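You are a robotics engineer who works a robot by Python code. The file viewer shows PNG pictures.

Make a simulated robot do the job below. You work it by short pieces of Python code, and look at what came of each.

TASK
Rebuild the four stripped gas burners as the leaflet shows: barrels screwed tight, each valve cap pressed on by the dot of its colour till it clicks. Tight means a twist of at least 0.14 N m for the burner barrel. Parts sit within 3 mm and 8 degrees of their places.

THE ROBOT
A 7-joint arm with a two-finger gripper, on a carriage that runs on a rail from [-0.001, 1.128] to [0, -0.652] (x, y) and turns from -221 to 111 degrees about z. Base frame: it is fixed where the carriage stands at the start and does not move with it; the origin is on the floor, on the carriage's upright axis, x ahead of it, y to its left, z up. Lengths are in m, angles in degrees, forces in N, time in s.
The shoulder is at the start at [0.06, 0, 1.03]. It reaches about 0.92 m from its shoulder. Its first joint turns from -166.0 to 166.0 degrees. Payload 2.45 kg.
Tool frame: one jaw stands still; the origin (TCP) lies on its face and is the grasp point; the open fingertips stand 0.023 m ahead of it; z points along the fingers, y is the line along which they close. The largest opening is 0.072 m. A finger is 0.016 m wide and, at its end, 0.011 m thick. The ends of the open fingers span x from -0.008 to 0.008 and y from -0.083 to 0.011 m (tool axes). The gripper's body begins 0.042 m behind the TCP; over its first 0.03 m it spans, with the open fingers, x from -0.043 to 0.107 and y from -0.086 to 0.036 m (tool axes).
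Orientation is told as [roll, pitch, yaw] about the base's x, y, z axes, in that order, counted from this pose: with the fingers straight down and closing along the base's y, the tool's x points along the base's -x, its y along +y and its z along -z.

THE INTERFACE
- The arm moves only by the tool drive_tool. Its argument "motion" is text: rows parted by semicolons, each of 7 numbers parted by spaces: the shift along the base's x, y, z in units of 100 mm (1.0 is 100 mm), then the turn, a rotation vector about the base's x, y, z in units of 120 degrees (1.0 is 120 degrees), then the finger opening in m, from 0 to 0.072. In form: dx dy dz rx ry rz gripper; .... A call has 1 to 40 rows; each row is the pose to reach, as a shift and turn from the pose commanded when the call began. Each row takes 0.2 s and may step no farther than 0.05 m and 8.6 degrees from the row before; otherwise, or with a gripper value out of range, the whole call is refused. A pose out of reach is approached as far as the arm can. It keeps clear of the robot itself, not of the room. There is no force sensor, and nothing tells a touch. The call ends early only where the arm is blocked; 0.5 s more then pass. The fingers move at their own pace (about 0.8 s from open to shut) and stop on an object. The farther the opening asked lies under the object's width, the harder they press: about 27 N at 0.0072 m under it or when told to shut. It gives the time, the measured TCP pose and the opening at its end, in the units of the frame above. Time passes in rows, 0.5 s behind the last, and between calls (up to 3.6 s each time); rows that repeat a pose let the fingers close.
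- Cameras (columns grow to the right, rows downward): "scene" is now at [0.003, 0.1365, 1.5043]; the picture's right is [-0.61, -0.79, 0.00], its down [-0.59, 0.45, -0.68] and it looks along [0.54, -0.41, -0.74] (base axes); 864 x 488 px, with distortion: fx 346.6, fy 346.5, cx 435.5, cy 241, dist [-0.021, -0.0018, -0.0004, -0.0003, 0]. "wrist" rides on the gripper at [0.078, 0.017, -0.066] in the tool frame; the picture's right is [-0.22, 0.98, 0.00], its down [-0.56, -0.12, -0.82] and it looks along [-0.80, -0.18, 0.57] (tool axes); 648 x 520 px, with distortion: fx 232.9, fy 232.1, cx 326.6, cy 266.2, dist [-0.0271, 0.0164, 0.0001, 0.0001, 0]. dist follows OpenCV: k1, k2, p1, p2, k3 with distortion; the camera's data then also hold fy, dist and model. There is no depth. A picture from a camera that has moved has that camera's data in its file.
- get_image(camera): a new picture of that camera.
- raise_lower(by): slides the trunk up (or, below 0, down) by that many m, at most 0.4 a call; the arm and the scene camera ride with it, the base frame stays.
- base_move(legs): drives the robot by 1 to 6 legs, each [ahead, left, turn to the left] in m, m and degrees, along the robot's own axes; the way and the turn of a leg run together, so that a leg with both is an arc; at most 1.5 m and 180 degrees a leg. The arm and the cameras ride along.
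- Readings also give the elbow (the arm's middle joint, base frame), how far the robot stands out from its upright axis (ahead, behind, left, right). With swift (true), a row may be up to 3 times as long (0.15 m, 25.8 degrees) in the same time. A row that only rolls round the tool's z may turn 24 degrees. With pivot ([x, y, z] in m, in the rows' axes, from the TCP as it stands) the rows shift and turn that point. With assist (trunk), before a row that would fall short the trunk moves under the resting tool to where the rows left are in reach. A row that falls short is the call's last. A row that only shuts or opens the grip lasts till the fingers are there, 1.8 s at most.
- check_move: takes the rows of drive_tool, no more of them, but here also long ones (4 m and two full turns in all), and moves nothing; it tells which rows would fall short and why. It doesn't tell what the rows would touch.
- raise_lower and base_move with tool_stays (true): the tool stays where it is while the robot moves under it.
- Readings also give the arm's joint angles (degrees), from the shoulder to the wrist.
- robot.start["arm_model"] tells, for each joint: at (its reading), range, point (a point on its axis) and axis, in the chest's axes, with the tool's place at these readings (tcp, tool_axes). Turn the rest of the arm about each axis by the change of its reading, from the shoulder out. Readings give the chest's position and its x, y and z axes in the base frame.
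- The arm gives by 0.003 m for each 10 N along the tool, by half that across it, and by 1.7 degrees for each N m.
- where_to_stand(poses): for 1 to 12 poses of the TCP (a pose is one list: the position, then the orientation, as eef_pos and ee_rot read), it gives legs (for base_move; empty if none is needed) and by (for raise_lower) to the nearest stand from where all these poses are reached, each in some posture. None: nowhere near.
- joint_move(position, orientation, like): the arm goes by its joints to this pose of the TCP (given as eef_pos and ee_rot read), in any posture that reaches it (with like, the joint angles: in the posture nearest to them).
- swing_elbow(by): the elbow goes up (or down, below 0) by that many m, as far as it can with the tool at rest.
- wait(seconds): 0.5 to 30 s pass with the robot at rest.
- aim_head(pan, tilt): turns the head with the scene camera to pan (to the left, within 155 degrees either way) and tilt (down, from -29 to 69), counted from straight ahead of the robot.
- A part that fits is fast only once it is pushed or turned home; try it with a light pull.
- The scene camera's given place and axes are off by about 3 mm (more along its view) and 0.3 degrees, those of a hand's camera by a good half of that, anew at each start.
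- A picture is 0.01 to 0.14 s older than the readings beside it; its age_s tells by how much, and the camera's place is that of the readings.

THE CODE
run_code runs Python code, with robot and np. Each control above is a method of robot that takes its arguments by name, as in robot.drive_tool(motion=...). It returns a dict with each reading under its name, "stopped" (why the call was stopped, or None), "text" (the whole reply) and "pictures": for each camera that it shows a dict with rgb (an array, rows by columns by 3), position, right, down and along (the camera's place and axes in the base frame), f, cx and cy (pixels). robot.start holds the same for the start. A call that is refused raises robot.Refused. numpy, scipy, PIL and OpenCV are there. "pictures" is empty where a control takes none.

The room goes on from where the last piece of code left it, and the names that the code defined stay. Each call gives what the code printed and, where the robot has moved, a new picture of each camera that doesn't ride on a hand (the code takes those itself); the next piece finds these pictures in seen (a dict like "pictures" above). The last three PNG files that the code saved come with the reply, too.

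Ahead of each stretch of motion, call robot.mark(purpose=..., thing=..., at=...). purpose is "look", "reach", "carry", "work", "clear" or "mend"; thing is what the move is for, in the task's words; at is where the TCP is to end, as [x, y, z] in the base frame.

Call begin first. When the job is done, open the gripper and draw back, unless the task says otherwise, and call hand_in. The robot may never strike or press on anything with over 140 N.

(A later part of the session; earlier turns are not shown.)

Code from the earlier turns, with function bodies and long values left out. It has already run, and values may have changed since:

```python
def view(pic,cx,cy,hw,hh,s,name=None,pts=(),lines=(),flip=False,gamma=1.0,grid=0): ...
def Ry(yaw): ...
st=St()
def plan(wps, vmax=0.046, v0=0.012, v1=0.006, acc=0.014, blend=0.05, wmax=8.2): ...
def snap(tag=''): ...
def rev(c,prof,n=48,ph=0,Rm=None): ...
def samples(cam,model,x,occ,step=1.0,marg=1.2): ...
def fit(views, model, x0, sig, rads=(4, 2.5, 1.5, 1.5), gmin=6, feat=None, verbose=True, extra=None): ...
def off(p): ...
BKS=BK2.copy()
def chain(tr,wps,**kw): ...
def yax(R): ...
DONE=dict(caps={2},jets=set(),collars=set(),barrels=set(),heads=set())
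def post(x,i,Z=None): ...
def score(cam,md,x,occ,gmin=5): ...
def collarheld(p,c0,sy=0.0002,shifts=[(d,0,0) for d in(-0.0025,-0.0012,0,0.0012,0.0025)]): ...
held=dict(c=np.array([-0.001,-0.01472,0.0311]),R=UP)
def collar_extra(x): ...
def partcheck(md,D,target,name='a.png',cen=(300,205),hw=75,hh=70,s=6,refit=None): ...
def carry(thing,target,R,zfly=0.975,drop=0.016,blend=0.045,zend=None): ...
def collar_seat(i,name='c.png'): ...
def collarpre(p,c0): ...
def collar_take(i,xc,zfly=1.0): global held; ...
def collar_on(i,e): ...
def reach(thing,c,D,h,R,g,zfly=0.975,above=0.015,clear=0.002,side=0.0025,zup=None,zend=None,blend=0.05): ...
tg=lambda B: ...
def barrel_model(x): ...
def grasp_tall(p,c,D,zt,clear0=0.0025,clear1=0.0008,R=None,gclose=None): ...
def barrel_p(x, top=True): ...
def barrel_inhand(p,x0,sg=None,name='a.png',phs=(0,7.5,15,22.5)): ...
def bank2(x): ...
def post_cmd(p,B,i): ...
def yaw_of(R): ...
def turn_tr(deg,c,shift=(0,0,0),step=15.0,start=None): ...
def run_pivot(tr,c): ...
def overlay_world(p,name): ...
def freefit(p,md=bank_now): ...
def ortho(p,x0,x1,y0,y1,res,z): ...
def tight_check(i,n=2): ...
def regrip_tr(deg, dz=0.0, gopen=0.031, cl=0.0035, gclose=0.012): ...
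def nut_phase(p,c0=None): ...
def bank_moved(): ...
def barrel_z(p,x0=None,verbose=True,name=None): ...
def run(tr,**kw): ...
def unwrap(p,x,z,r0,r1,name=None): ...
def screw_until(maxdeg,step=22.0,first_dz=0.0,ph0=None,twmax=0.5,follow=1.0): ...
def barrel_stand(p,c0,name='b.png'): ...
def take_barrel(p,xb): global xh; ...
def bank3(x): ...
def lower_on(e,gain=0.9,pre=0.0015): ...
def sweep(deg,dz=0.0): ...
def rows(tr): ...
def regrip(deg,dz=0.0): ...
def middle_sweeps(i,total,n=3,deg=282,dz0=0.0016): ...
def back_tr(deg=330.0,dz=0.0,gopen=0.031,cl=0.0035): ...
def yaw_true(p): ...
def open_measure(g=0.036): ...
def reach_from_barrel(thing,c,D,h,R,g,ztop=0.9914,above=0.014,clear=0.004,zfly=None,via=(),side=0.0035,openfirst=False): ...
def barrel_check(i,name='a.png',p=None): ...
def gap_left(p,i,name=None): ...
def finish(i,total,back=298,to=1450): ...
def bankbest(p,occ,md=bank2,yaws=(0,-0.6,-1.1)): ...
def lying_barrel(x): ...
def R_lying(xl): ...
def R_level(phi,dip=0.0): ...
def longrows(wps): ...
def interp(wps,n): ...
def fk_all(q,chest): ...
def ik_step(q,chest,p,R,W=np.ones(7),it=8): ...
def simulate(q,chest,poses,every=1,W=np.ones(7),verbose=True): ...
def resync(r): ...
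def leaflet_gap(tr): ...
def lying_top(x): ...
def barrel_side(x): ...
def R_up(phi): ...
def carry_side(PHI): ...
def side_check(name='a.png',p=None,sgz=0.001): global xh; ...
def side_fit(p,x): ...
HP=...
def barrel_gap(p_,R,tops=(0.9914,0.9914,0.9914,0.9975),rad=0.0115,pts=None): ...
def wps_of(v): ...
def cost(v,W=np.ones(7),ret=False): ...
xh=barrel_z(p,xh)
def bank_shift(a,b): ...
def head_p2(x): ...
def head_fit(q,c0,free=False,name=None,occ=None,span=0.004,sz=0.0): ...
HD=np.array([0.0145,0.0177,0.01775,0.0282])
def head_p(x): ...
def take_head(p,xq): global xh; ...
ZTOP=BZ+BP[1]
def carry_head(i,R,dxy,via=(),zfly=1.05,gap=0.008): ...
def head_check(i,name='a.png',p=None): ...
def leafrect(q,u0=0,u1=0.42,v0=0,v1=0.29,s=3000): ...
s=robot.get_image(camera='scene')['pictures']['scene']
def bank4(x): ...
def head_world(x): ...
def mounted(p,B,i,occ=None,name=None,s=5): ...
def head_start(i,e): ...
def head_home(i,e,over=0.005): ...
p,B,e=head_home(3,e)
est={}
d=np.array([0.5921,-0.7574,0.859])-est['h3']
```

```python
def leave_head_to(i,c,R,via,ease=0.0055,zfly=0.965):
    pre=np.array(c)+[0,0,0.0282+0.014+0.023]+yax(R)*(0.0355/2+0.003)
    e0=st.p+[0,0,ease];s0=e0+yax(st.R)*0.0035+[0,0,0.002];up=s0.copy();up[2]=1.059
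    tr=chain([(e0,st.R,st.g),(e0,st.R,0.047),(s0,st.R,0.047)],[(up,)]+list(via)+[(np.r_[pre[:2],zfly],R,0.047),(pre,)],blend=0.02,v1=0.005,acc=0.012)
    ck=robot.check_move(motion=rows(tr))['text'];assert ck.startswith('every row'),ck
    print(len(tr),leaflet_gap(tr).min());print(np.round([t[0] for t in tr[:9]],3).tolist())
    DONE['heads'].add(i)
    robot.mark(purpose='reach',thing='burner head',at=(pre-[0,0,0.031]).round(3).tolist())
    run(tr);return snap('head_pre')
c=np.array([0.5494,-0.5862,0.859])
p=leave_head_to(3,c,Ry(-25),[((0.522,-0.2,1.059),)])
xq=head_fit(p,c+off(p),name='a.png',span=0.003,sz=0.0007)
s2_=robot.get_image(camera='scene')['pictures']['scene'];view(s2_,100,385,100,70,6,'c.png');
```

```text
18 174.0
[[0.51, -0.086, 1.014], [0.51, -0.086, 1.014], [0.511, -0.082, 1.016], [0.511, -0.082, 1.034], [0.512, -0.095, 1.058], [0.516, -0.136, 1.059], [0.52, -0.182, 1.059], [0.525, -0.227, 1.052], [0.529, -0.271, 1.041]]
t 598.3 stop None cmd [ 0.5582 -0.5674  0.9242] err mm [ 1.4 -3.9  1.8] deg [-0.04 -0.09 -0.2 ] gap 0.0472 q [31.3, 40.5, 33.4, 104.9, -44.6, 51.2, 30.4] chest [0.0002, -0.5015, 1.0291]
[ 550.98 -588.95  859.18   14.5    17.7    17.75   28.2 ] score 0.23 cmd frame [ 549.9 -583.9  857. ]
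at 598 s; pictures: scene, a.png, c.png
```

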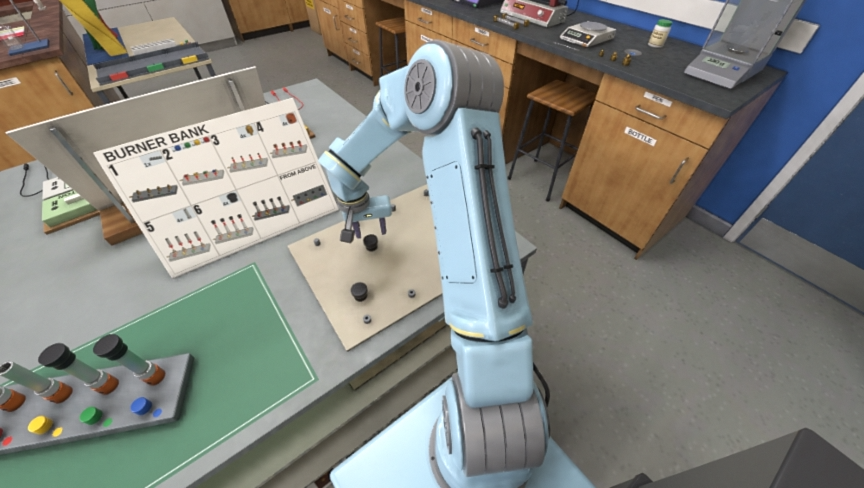

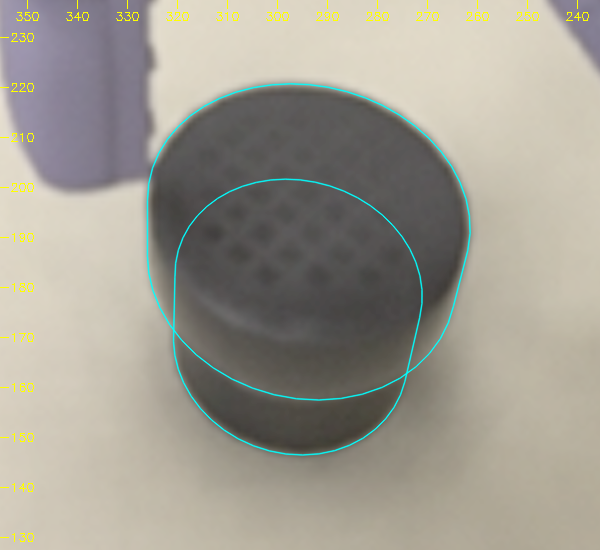

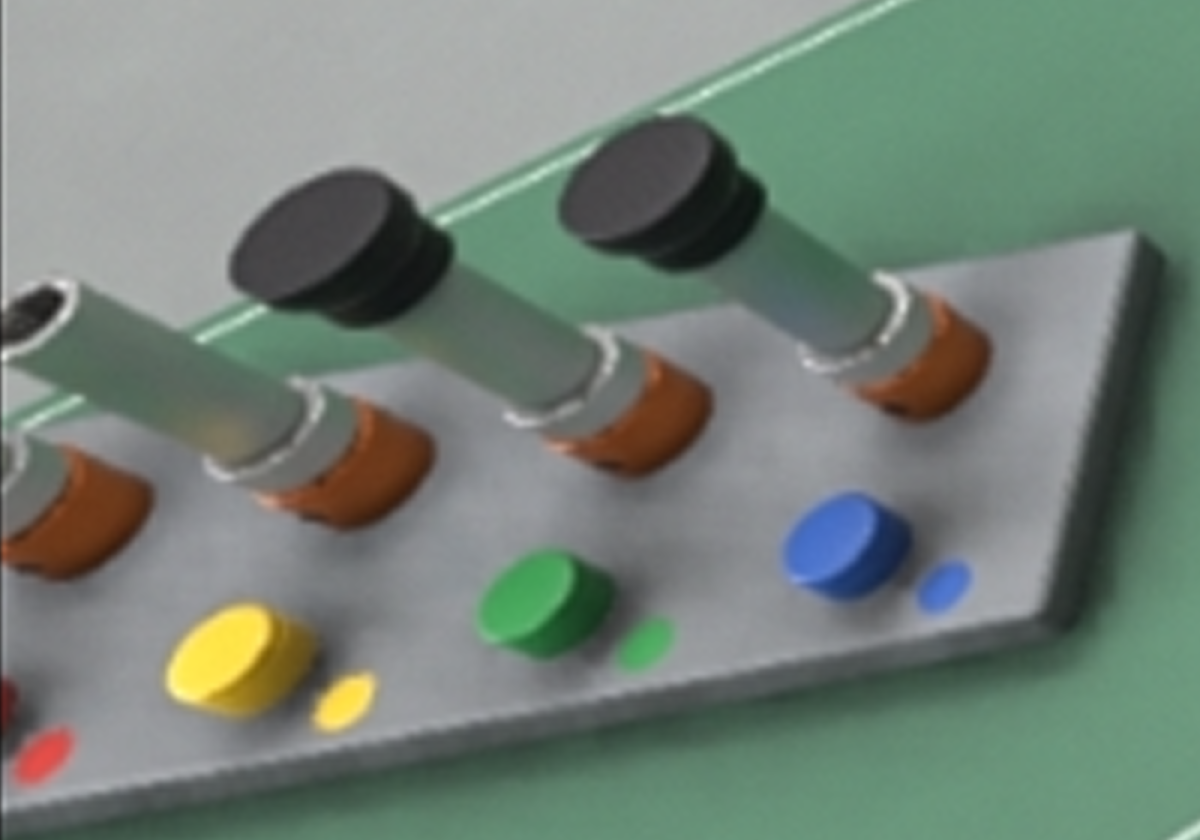

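```python
p=take_head(p,xq)
```

```text
t 600.0 stop None cmd [ 0.5584 -0.5659  0.891 ] err mm [ 1.4 -2.9 -0.2] deg [-0.04 -0.09 -0.2 ] gap 0.0341 q [29.3, 43.6, 30.9, 105.9, -45.7, 46.3, 34.2] chest [0.0002, -0.5016, 1.0291]
expected [ -1.58 -21.31  32.23]
in hand [ -0.71 -17.09  31.93] [-0.41 -0.35] sd [0.09 0.07 0.07] [0.32 0.26] score 0.31
at 600 s; pictures: scene, a.png
```

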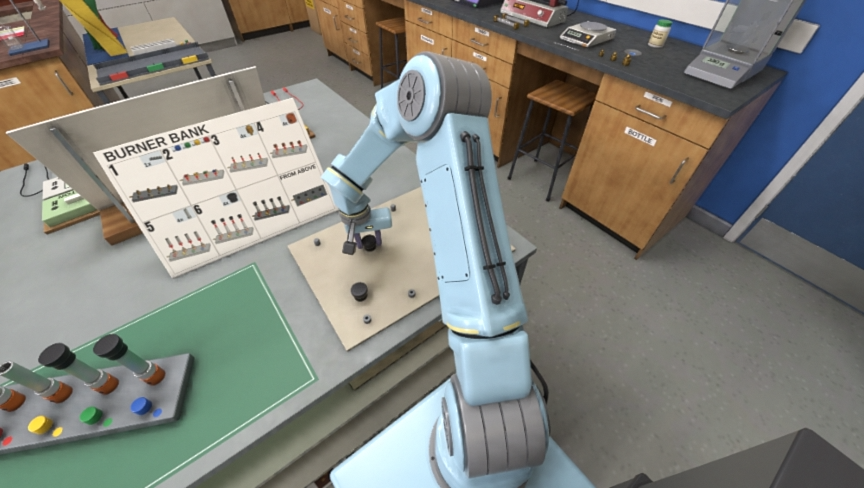

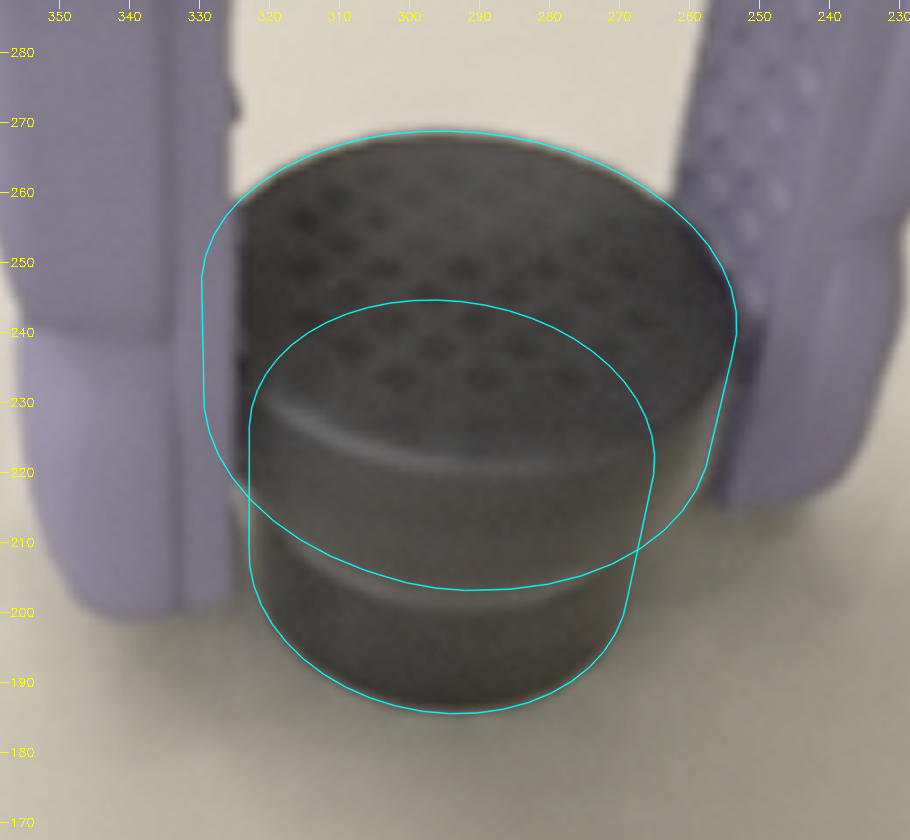

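```python
Tp=post(BKS,0,ZTOP-0.012)-st.R@held['c']
robot.mark(purpose='carry',thing='burner head',at=Tp.round(3).tolist())
tr=plan([(st.p+[0,0,0.06],),((0.585,-0.42,1.06),)],blend=0.04,v1=0.012,acc=0.012)
ck=robot.check_move(motion=rows(tr))['text'];assert ck.startswith('every row'),ck
print(len(tr),leaflet_gap(tr).min(),leaflet_gap([(tr[-1][0]+[0,y,0],st.R) for y in np.linspace(0,0.26,14)]).min())
r=run(tr);b0=np.array(r['robot x, y, heading'],float);e0=np.array(r['eef_pos'])
r=robot.base_move(legs=[[0,0.26,0]]);resync(r);print(b0,np.array(r['eef_pos'])-e0)
```

```text
8 170.0 228.0
t 602.1 stop None cmd [ 0.585 -0.42   1.06 ] err mm [ 1.6 -2.4 -0.6] deg [-0.04 -0.09 -0.2 ] gap 0.0341 q [16.5, 33.7, 38.6, 90.0, -43.9, 75.8, 31.2] chest [0.0002, -0.5017, 1.0295]
[0.003, -0.2417, 0.4] [0.5859, -0.1589, 1.0594] [-0.1, 0.0, -24.9] [-0.0009, -0.2416, 1.0295] None
[ 0.0024 -0.4992 -0.3   ] [-0.0007  0.2635  0.    ]
at 604 s; pictures: scene
```

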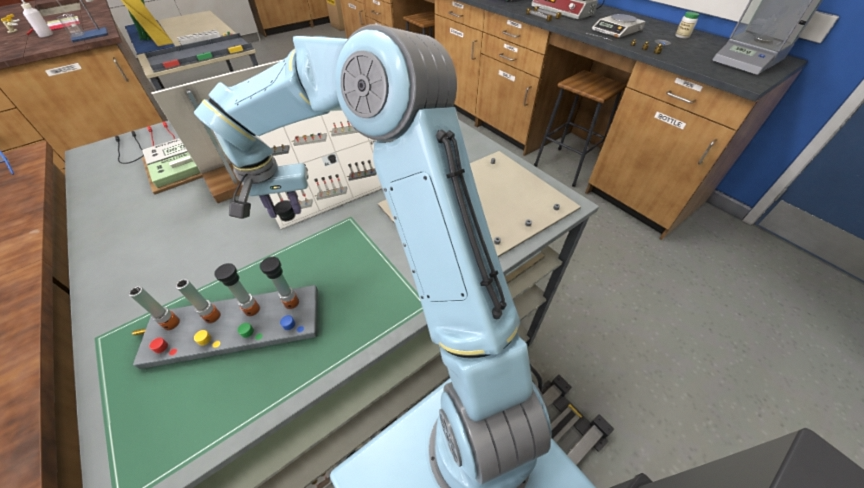

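```python
st.p=st.p+np.array([-0.0007,0.2635,0.0])
p=snap('h2_mid');print(off(p))
p,B,e=head_check(0,p=p)
print(post(B,0,ZTOP)-off(p),post(BKS,0,ZTOP))
for i in (2,3): mounted(p,B,i)
```

```text
[ 0.0014 -0.0026  0.0011]
in hand [ -0.62 -17.05  31.78] [-0.72 -0.2 ]
Traceback (most recent call last):
  File "code211", line 3, in <module>
    p,B,e=head_check(0,p=p)
          ~~~~~~~~~~^^^^^^^
  File "code188", line 23, in head_check
    B=fit([(c,occ)],m,x0,sg,rads=(3,2,1.5,1.2),verbose=False);best.append((score(c,m,B,occ),B,fit.med,fit.n))
  File "code15", line 81, in fit
    e=res(sol.x,True);sd=np.zeros(len(x));sd[fr]=np.sqrt(np.diag(np.linalg.inv(sol.jac.T@sol.jac)))*sig[fr]
  File "code15", line 78, in res
    if raw:return np.concatenate(out)
                  ~~~~~~~~~~~~~~^^^^^
ValueError: need at least one array to concatenate
at 604 s; pictures: none, as the robot has not moved
```

```python
def carry_head2(i,R,dxy,via=(),zfly=1.05,gap=0.008):
    T=post(BKS,i,ZTOP+gap)+np.r_[dxy,0]-R@held['c']
    tr=plan(list(via)+[(np.r_[T[:2],max(zfly,T[2]+0.018)],R),(T,)],blend=0.04,v1=0.004,acc=0.011)
    ck=robot.check_move(motion=rows(tr))['text'];assert ck.startswith('every row'),ck
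    pts=np.vstack([HP,rev(held['c'],[(0.0145,0)],16)])
    tops=[0.9914+(0.0165 if k in DONE['heads'] else 0) for k in range(4)]
    g=[barrel_gap(a,Rr,tops,0.018,pts) for a,Rr,_ in tr];print(len(tr),np.round(np.array(g)*1000),leaflet_gap(tr).min());assert min(g)>0.005
    robot.mark(purpose='carry',thing='burner head',at=(T-[0,0,gap+0.012]).round(3).tolist())
    return run(tr)
r=carry_head2(0,Ry(-25),[-0.0008,0.0028],zfly=1.055,gap=0.007)
p,B,e=head_check(0)
```

```text
10 [63. 54. 49. 29. 30. 33. 33. 29. 16.  7.] 247.0
t 606.5 stop None cmd [0.6105 0.1318 1.0303] err mm [ 3.2 -3.  -0.6] deg [-0.09  0.04  0.1 ] gap 0.0341 q [-21.4, 54.4, 31.2, 52.2, -53.9, 94.5, 42.7] chest [-0.0008, -0.2411, 1.0296]
in hand [ -0.66 -17.09  31.8 ] [-0.79 -0.18]
bank [553.77   3.4  875.29] yaw -25.23 [-0.09  0.06] scores [0.349, 0.349, 0.349, 0.349, 0.35] med 0.20 n 1293 
head bottom - barrel top [1.11 1.13 7.08]
at 607 s; pictures: scene, a.png, b.png
```

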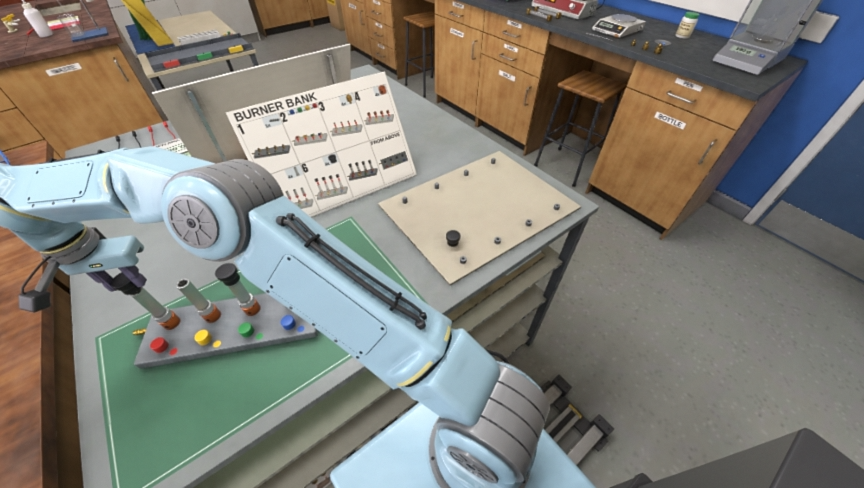

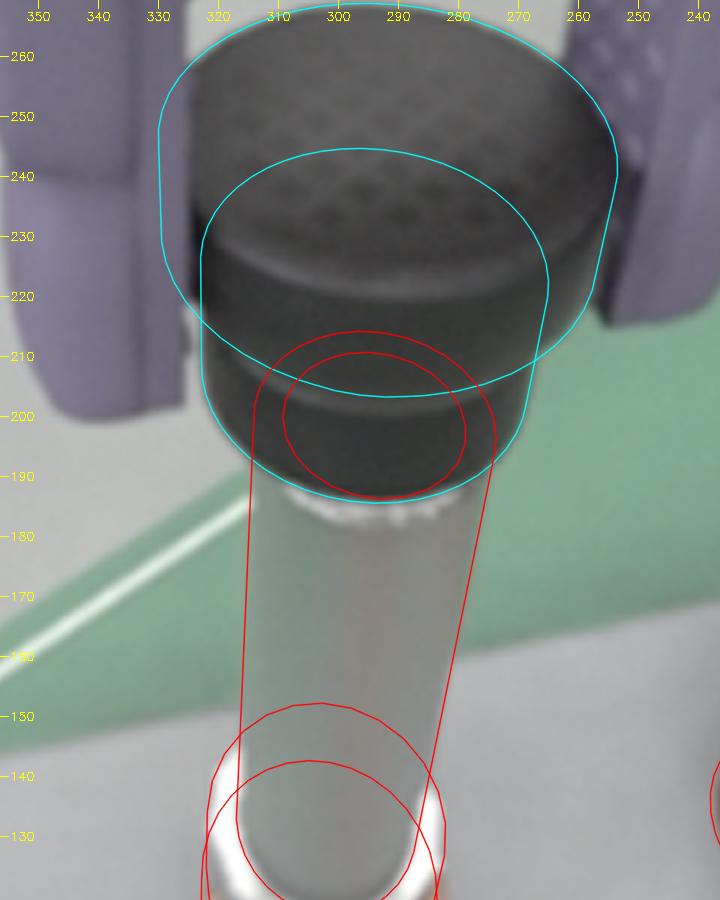

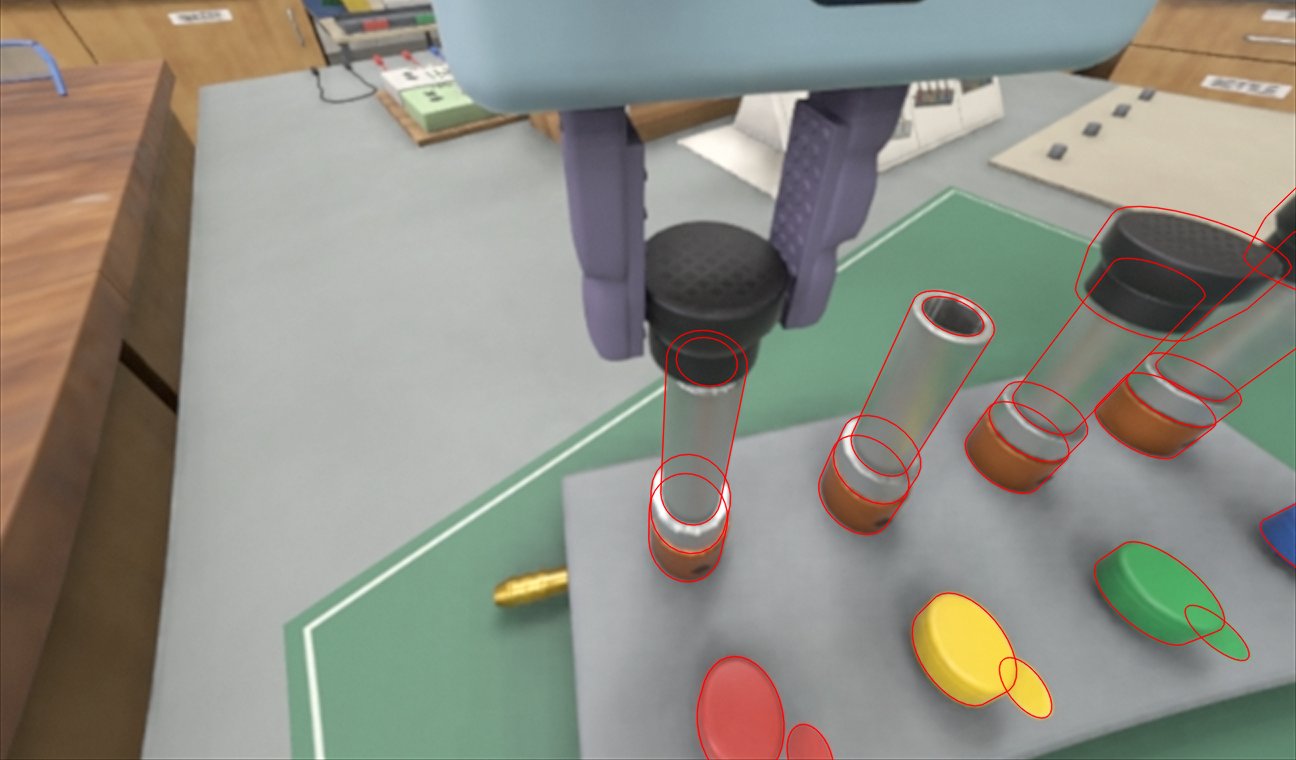

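```python
p,B,e=head_start(0,e)
if e[2]<-0.002 and np.hypot(*e[:2])<0.0016: p,B,e=head_home(0,e)
s3_=robot.get_image(camera='scene')['pictures']['scene']
best=[]
for dx in (-0.004,0,0.004):
    for dy in (-0.004,0,0.004):
        x=fit([(s3_,[])],head_p,np.r_[0.443+dx,-0.492+dy,0.859,HD],[.005,.005,0,0,0,0,0],rads=(3,2,1.5),gmin=8,verbose=False);best.append((score(s3_,head_p,x,[]),x))
sc_,x=min(best,key=lambda t:t[0]);print('h1 scene',np.round(x[:3]*1000,1),sc_)
```

```text
t 607.8 stop None cmd [0.6096 0.1309 1.0193] err mm [ 2.9 -2.1 -0.3] deg [-0.09  0.04  0.2 ] gap 0.0341 q [-20.9, 54.4, 31.4, 54.2, -53.2, 92.0, 44.3] chest [-0.001, -0.2411, 1.0296]
in hand [ -0.67 -17.09  31.81] [-0.79 -0.2 ]
bank [554.26   3.66 876.75] yaw -25.13 [-0.07  0.  ] scores [0.352, 0.352, 0.352, 0.352, 0.353] med 0.20 n 1324 
head bottom - barrel top [-0.55  0.45 -4.16]
t 608.8 stop None cmd [0.6099 0.1307 1.0064] err mm [ 1.2 -2.5  4.6] deg [0.  0.  0.1] gap 0.0341 q [-20.1, 55.0, 33.2, 55.2, -54.5, 91.0, 45.8] chest [-0.0013, -0.2413, 1.0296]
in hand [ -0.67 -17.09  31.8 ] [-0.75 -0.21]
bank [552.68   5.41 875.45] yaw -25.19 [0.   0.05] scores [0.35, 0.35, 0.35, 0.35, 0.35] med 0.21 n 1334 
head bottom - barrel top [ -1.03   0.03 -11.94]
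h1 scene [ 445.  -492.5  859. ] 0.30286885245901635
at 609 s; pictures: scene, a.png, b.png
```

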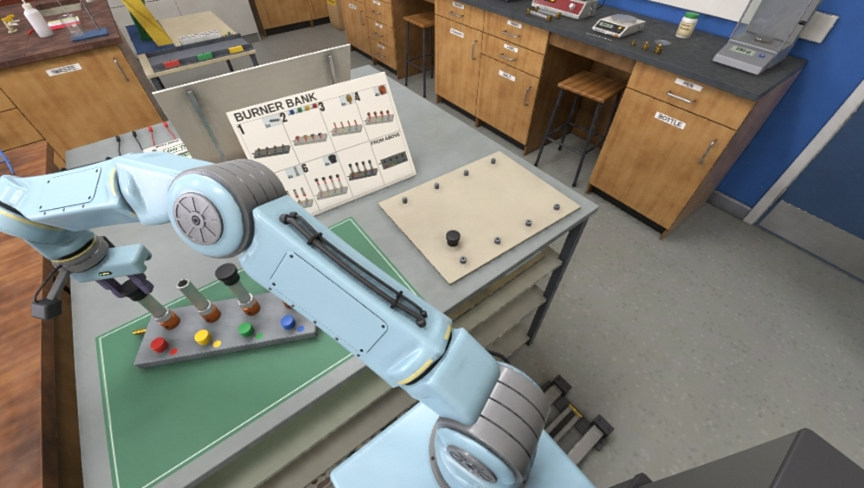

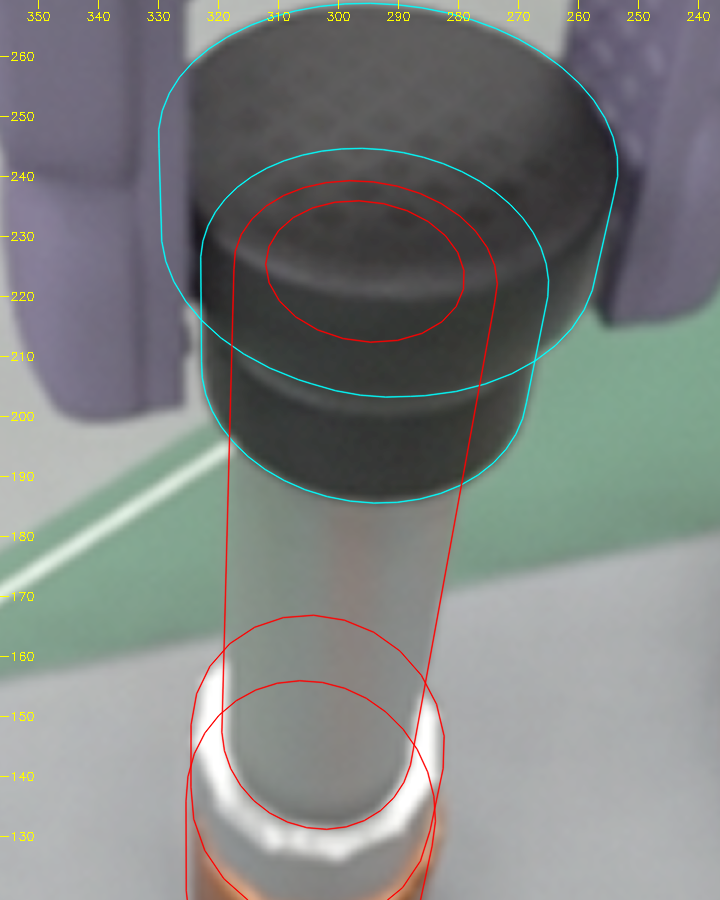

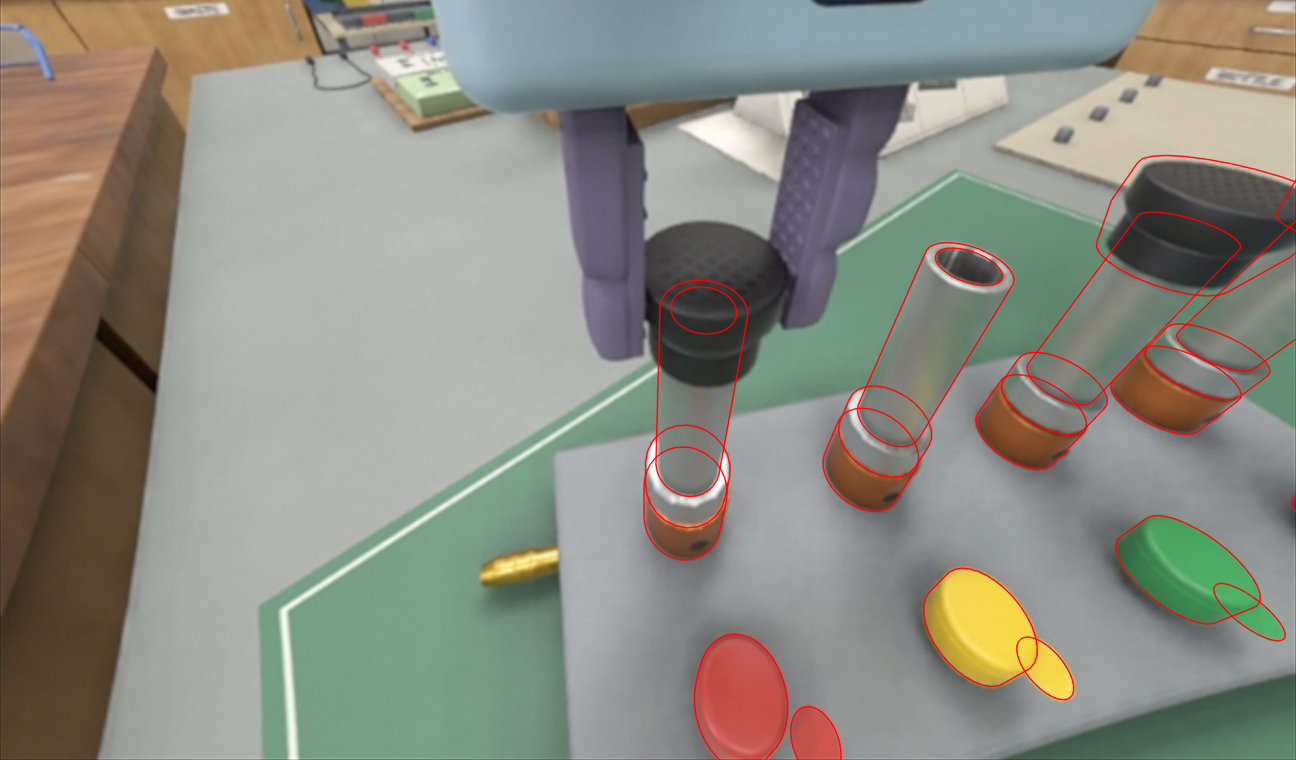

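```python
c=np.array([0.4398,-0.4912,0.859])
p=leave_head_to(0,c,Ry(-25),[((0.525,-0.19,1.059),)],ease=0.0048)
xq=head_fit(p,c+off(p),name='a.png',span=0.003,sz=0.0007)
s2_=robot.get_image(camera='scene')['pictures']['scene'];view(s2_,225,310,110,70,6,'c.png');
```

```text
22 285.0
[[0.61, 0.131, 1.011], [0.61, 0.131, 1.011], [0.611, 0.134, 1.013], [0.611, 0.134, 1.03], [0.61, 0.127, 1.056], [0.6, 0.09, 1.059], [0.588, 0.048, 1.059], [0.577, 0.005, 1.059], [0.566, -0.037, 1.059]]
t 613.9 stop None cmd [ 0.4486 -0.4724  0.9242] err mm [ 2.1 -2.7 -2.4] deg [-0.05  0.13  0.1 ] gap 0.0473 q [54.5, 35.3, 31.1, 115.0, -40.7, 43.6, 9.7] chest [-0.0004, -0.241, 1.0297]
[ 440.4  -496.58  859.24   14.5    17.7    17.75   28.2 ] score 0.25 cmd frame [ 438.7 -492.3  859.2]
at 614 s; pictures: scene, a.png, c.png
```

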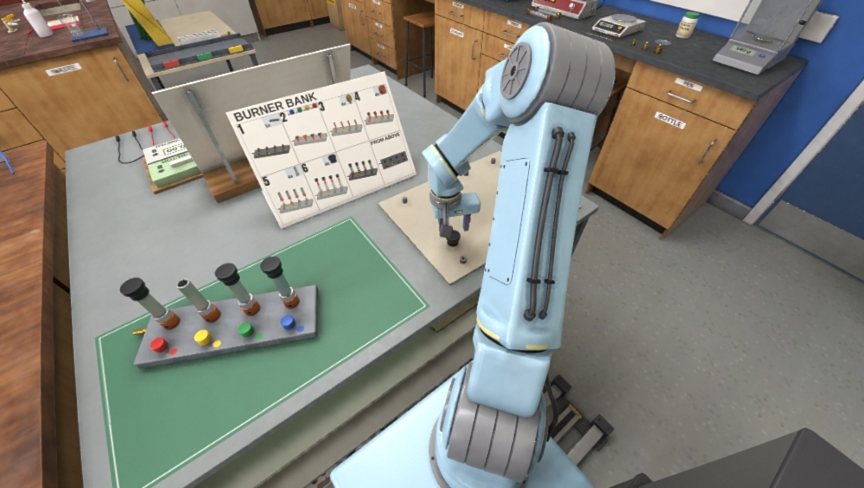

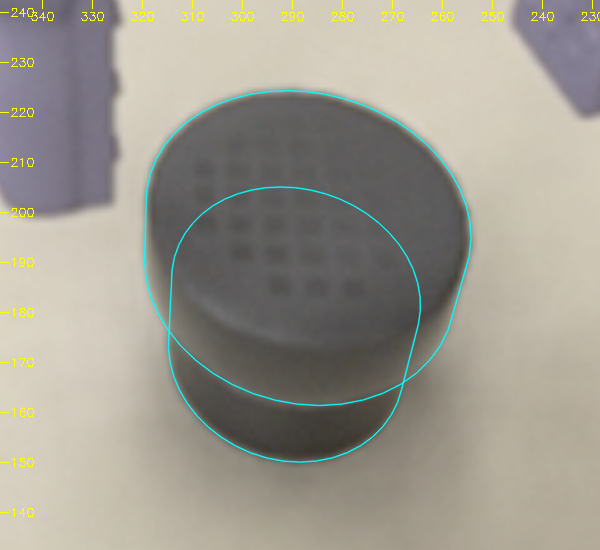

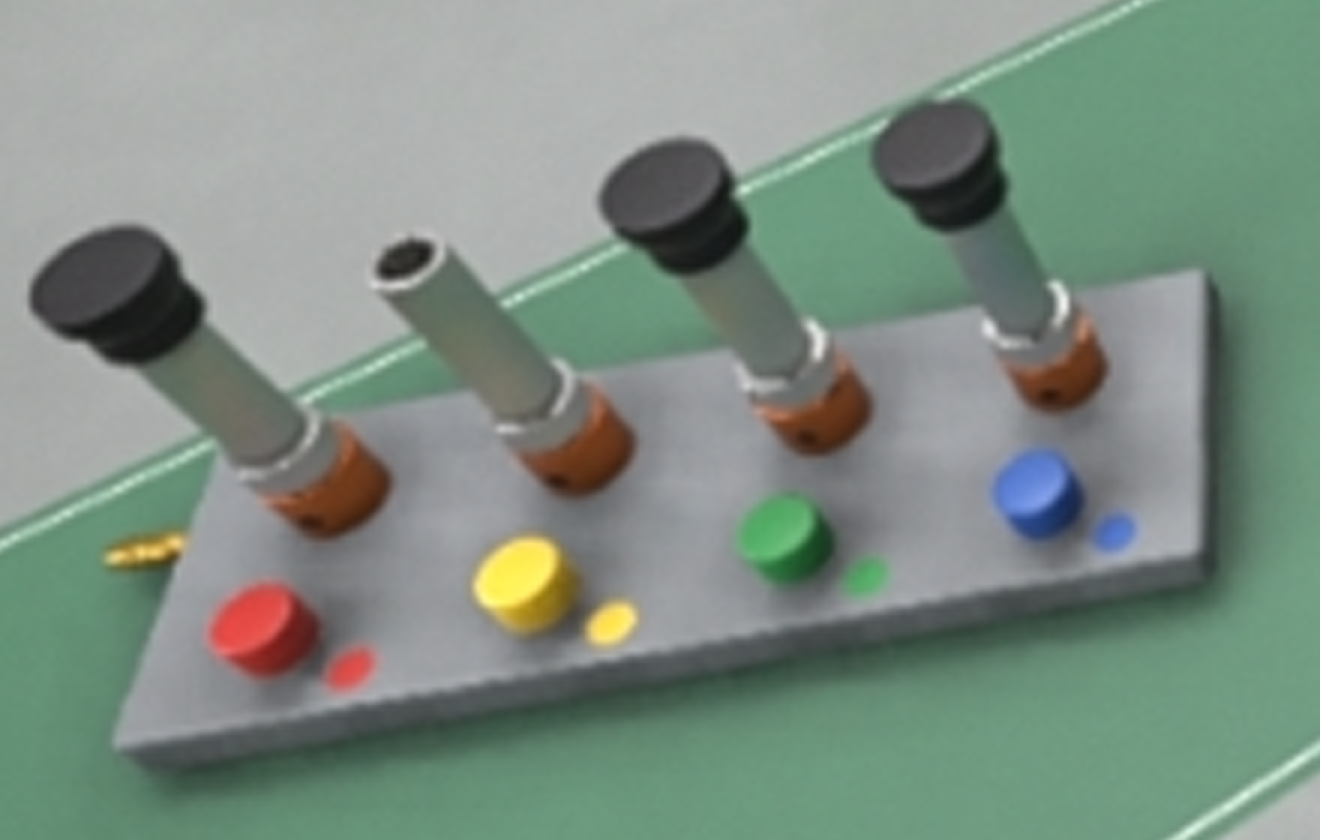

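```python
p=take_head(p,xq)
assert 0.032<st.r['finger_gap']<0.036 and abs(xh[0])<0.002
r=carry_head2(1,Ry(-25),[-0.0016,0.0021],via=[(st.p+[0,0,0.07],),((0.515,-0.2,1.066),)],zfly=1.066,gap=0.0065)
p,B,e=head_check(1)
```

```text
t 615.7 stop None cmd [ 0.4471 -0.4743  0.8932] err mm [ 2.7 -2.  -0.5] deg [0.04 0.09 0.1 ] gap 0.0345 q [52.6, 38.3, 28.2, 116.0, -42.1, 38.7, 13.0] chest [-0.0005, -0.2411, 1.0297]
expected [ -0.25 -21.03  34.09]
in hand [ -0.39 -17.11  33.99] [-0.39 -0.38] sd [0.08 0.06 0.07] [0.29 0.23] score 0.29
18 [298. 298. 285. 250. 212. 175. 143. 118.  88.  55.  31.  24.  24.  24.  30.  33.  15.   7.] 283.0
t 619.8 stop None cmd [0.576  0.0586 1.0319] err mm [ 1.4 -2.6  0.7] deg [0.04 0.09 0.1 ] gap 0.0345 q [-9.5, 43.9, 36.7, 75.9, -49.6, 81.2, 49.9] chest [-0.0005, -0.241, 1.0301]
in hand [ -0.46 -17.13  33.97] [-0.66 -0.16]
bank [554.34   3.59 875.03] yaw -25.23 [-0.26 -0.02] scores [0.304, 0.304, 0.305, 0.305, 0.305] med 0.20 n 1178 
head bottom - barrel top [-0.31  0.32  7.86]
at 620 s; pictures: scene, a.png, b.png
```

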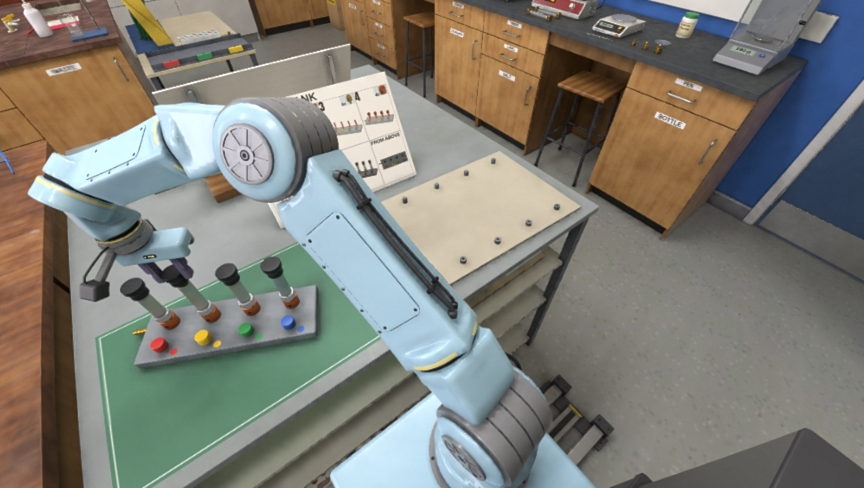

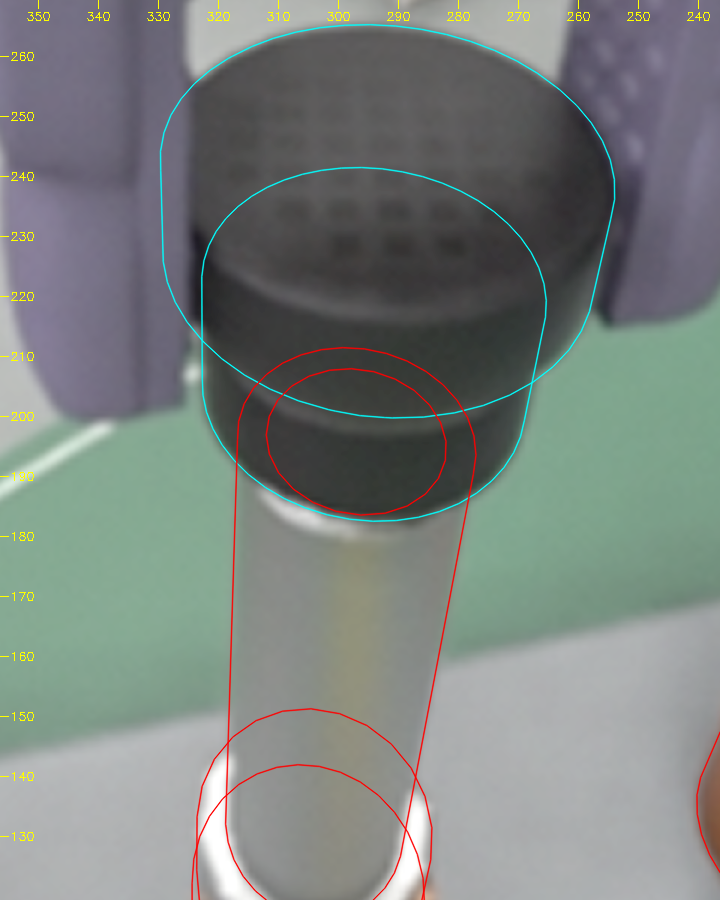

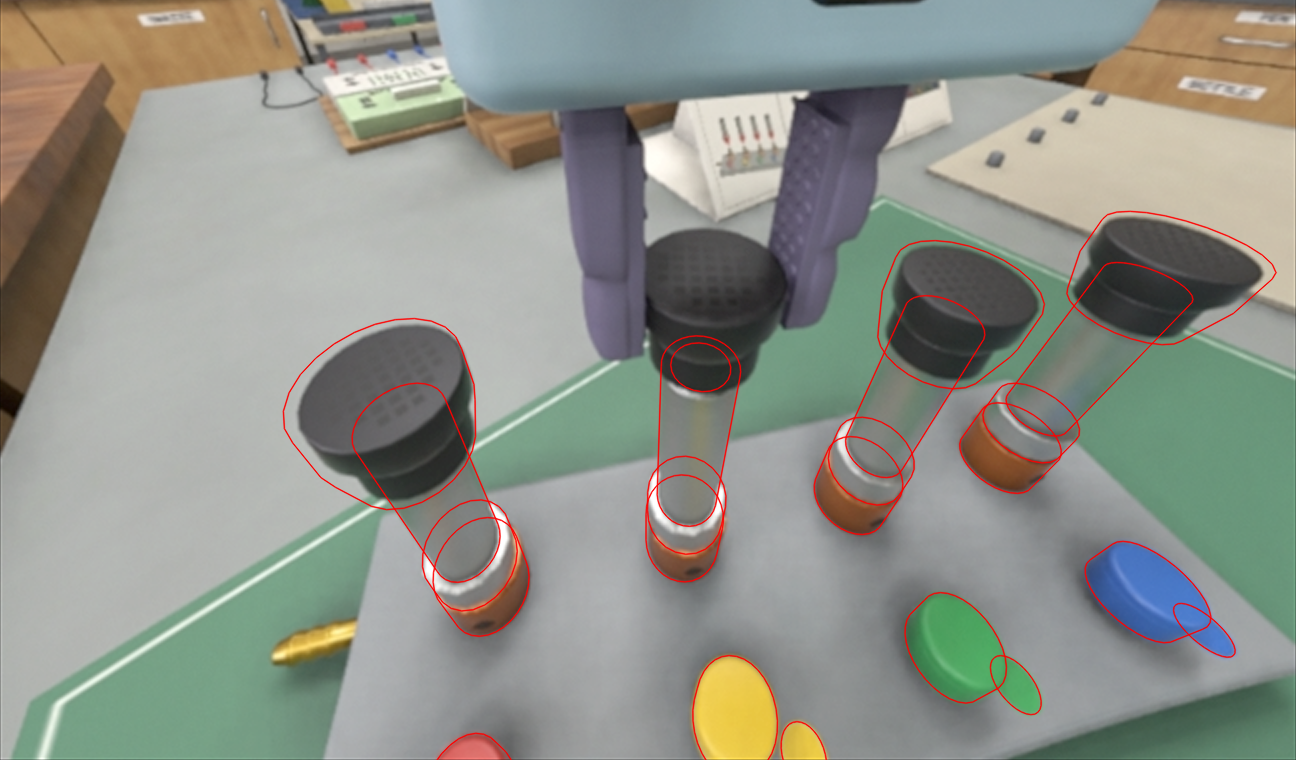

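```python
for i in (0,2,3): mounted(p,B,i)
p,B,e=head_start(1,e)
if e[2]<-0.002 and np.hypot(*e[:2])<0.0016: p,B,e=head_home(1,e)
```

```text
head 0 off mm [-0.74 -0.95  0.67] lean [ 0.16 -1.62] sd [0.07 0.04 0.06] med 0.17 n 326
head 2 off mm [-0.24 -1.46 -0.19] lean [0.24 0.16] sd [0.04 0.16 0.1 ] med 0.08 n 263
head 3 off mm [ 0.11 -0.92 -0.57] lean [-0.04 -0.02] sd [0.04 0.25 0.11] med 0.09 n 263
t 620.9 stop None cmd [0.5763 0.0583 1.02  ] err mm [ 2.2 -1.9  1.2] deg [0.04 0.09 0.1 ] gap 0.0345 q [-9.4, 44.6, 36.4, 77.1, -49.4, 79.0, 51.1] chest [-0.0005, -0.241, 1.0301]
in hand [ -0.44 -17.12  33.96] [-0.69 -0.14]
bank [554.11   3.2  874.63] yaw -25.13 [-0.16 -0.18] scores [0.318, 0.318, 0.318, 0.319, 0.319] med 0.20 n 1241 
head bottom - barrel top [-0.75 -0.18 -4.58]
t 621.9 stop None cmd [0.5767 0.0584 1.0076] err mm [ 1.3 -3.4  5.6] deg [-0.09  0.04  0.1 ] gap 0.0345 q [-9.6, 45.2, 36.1, 77.3, -49.4, 78.2, 51.7] chest [-0.0007, -0.2409, 1.0301]
in hand [ -0.44 -17.13  33.95] [-0.68 -0.16]
bank [553.35   3.98 875.24] yaw -25.18 [-0.26 -0.16] scores [0.326, 0.326, 0.327, 0.327, 0.327] med 0.20 n 1276 
head bottom - barrel top [ -0.02  -0.52 -11.82]
at 622 s; pictures: scene, a.png, b.png
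```

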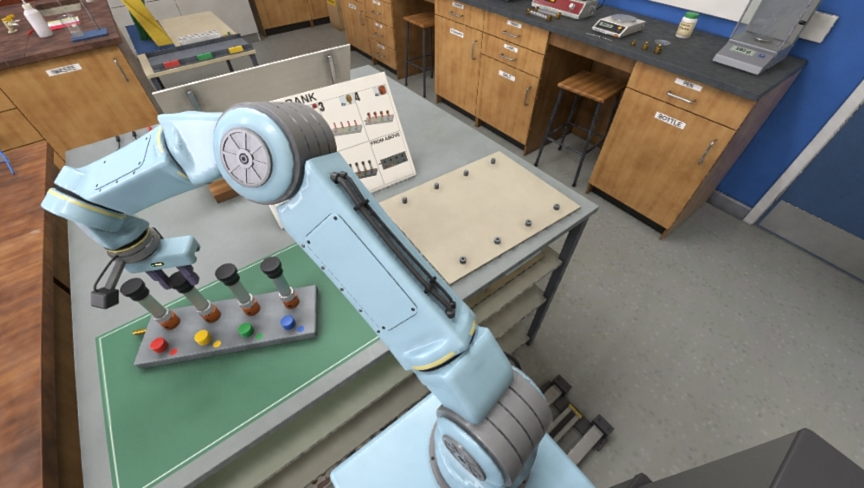

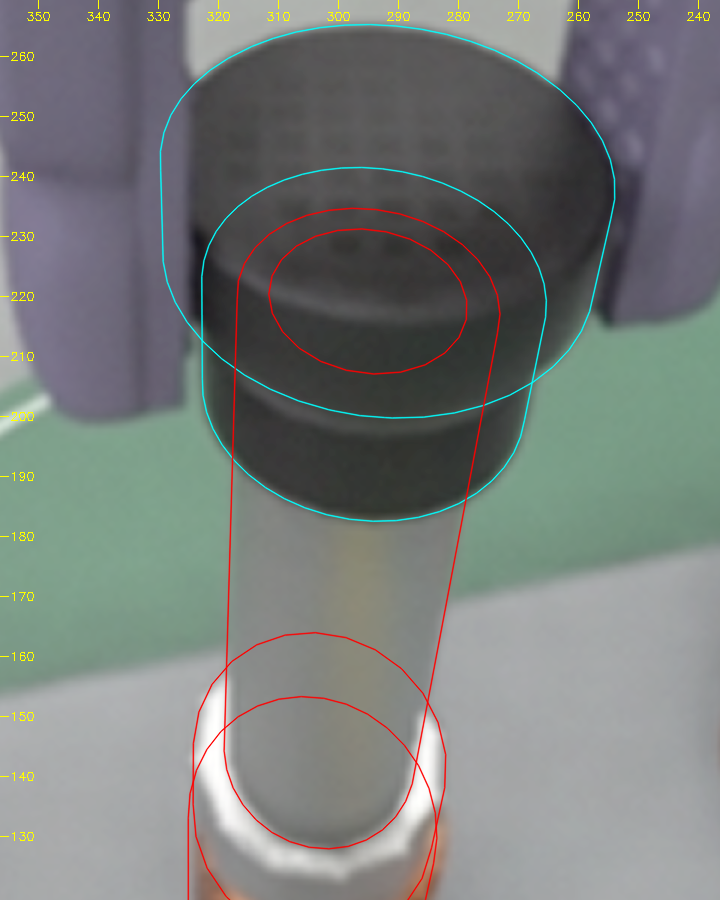

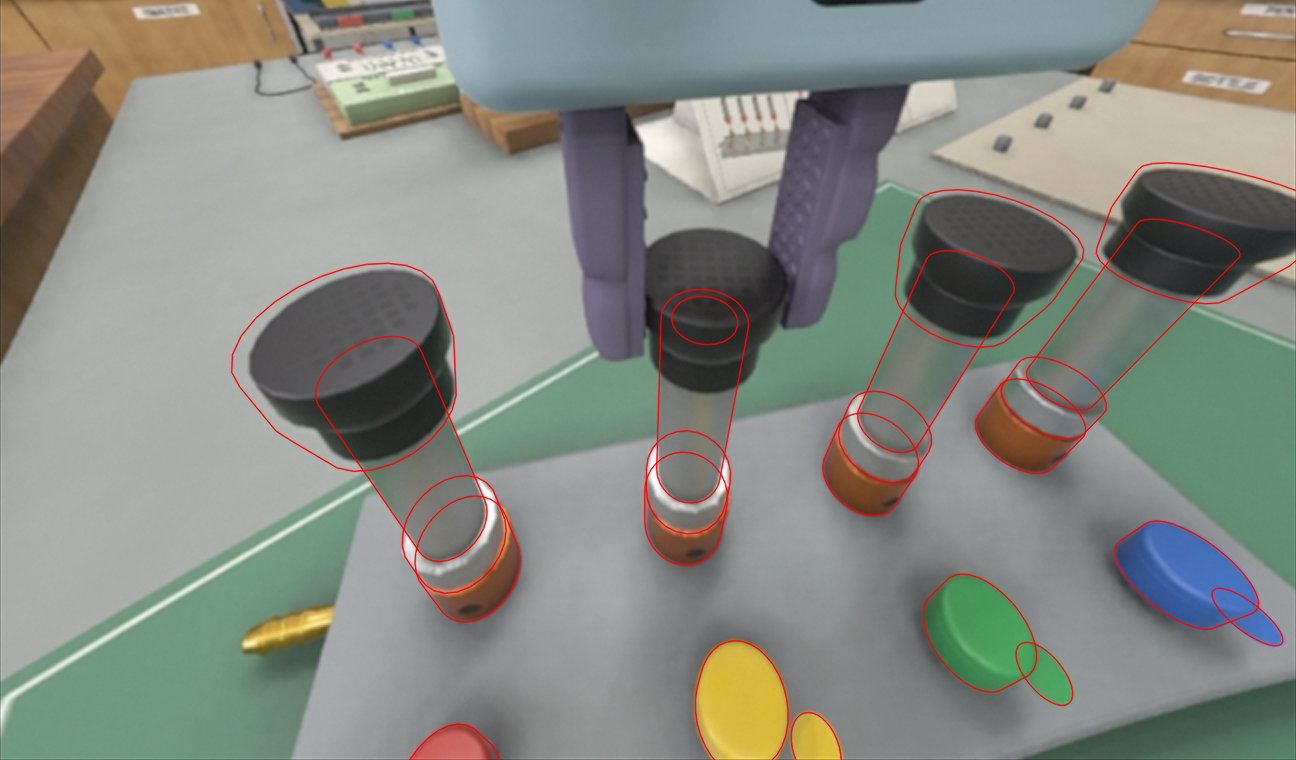

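```python
e0=st.p+[0,0,0.0052];s0=e0+yax(st.R)*0.0035+[0,0,0.002];up=s0.copy();up[2]=1.075
end=np.array([0.525,0.055,1.15])
tr=chain([(e0,st.R,st.g),(e0,st.R,0.047),(s0,st.R,0.047)],[(up,),(end,st.R,0.072)],blend=0.025,v1=0.006,acc=0.012)
ck=robot.check_move(motion=rows(tr))['text'];assert ck.startswith('every row'),ck
print([(np.round(t[0],3).tolist(),t[2]) for t in tr])
robot.mark(purpose='clear',thing='burner head',at=end.tolist())
DONE['heads'].add(1)
r=run(tr);p=snap('final')
view(p,324,190,324,190,2,'a.png',flip=True,gamma=0.8)
sf=robot.get_image(camera='scene')['pictures']['scene'];view(sf,225,310,110,70,6,'c.png');
```

```text
[([0.577, 0.058, 1.013], 0.024), ([0.577, 0.058, 1.013], 0.047), ([0.578, 0.062, 1.015], 0.047), ([0.578, 0.062, 1.032], 0.047), ([0.578, 0.062, 1.06], 0.047), ([0.564, 0.06, 1.095], 0.072), ([0.544, 0.057, 1.123], 0.072), ([0.532, 0.056, 1.141], 0.072), ([0.525, 0.055, 1.15], 0.072)]
t 624.5 stop None cmd [0.525 0.055 1.15 ] err mm [ 2.4 -3.  -0.9] deg [-0.18  0.08  0.1 ] gap 0.0721 q [-9.4, 32.5, 38.2, 74.7, -48.6, 95.1, 43.3] chest [-0.0002, -0.2405, 1.0298]
at 625 s; pictures: scene, a.png, c.png
```

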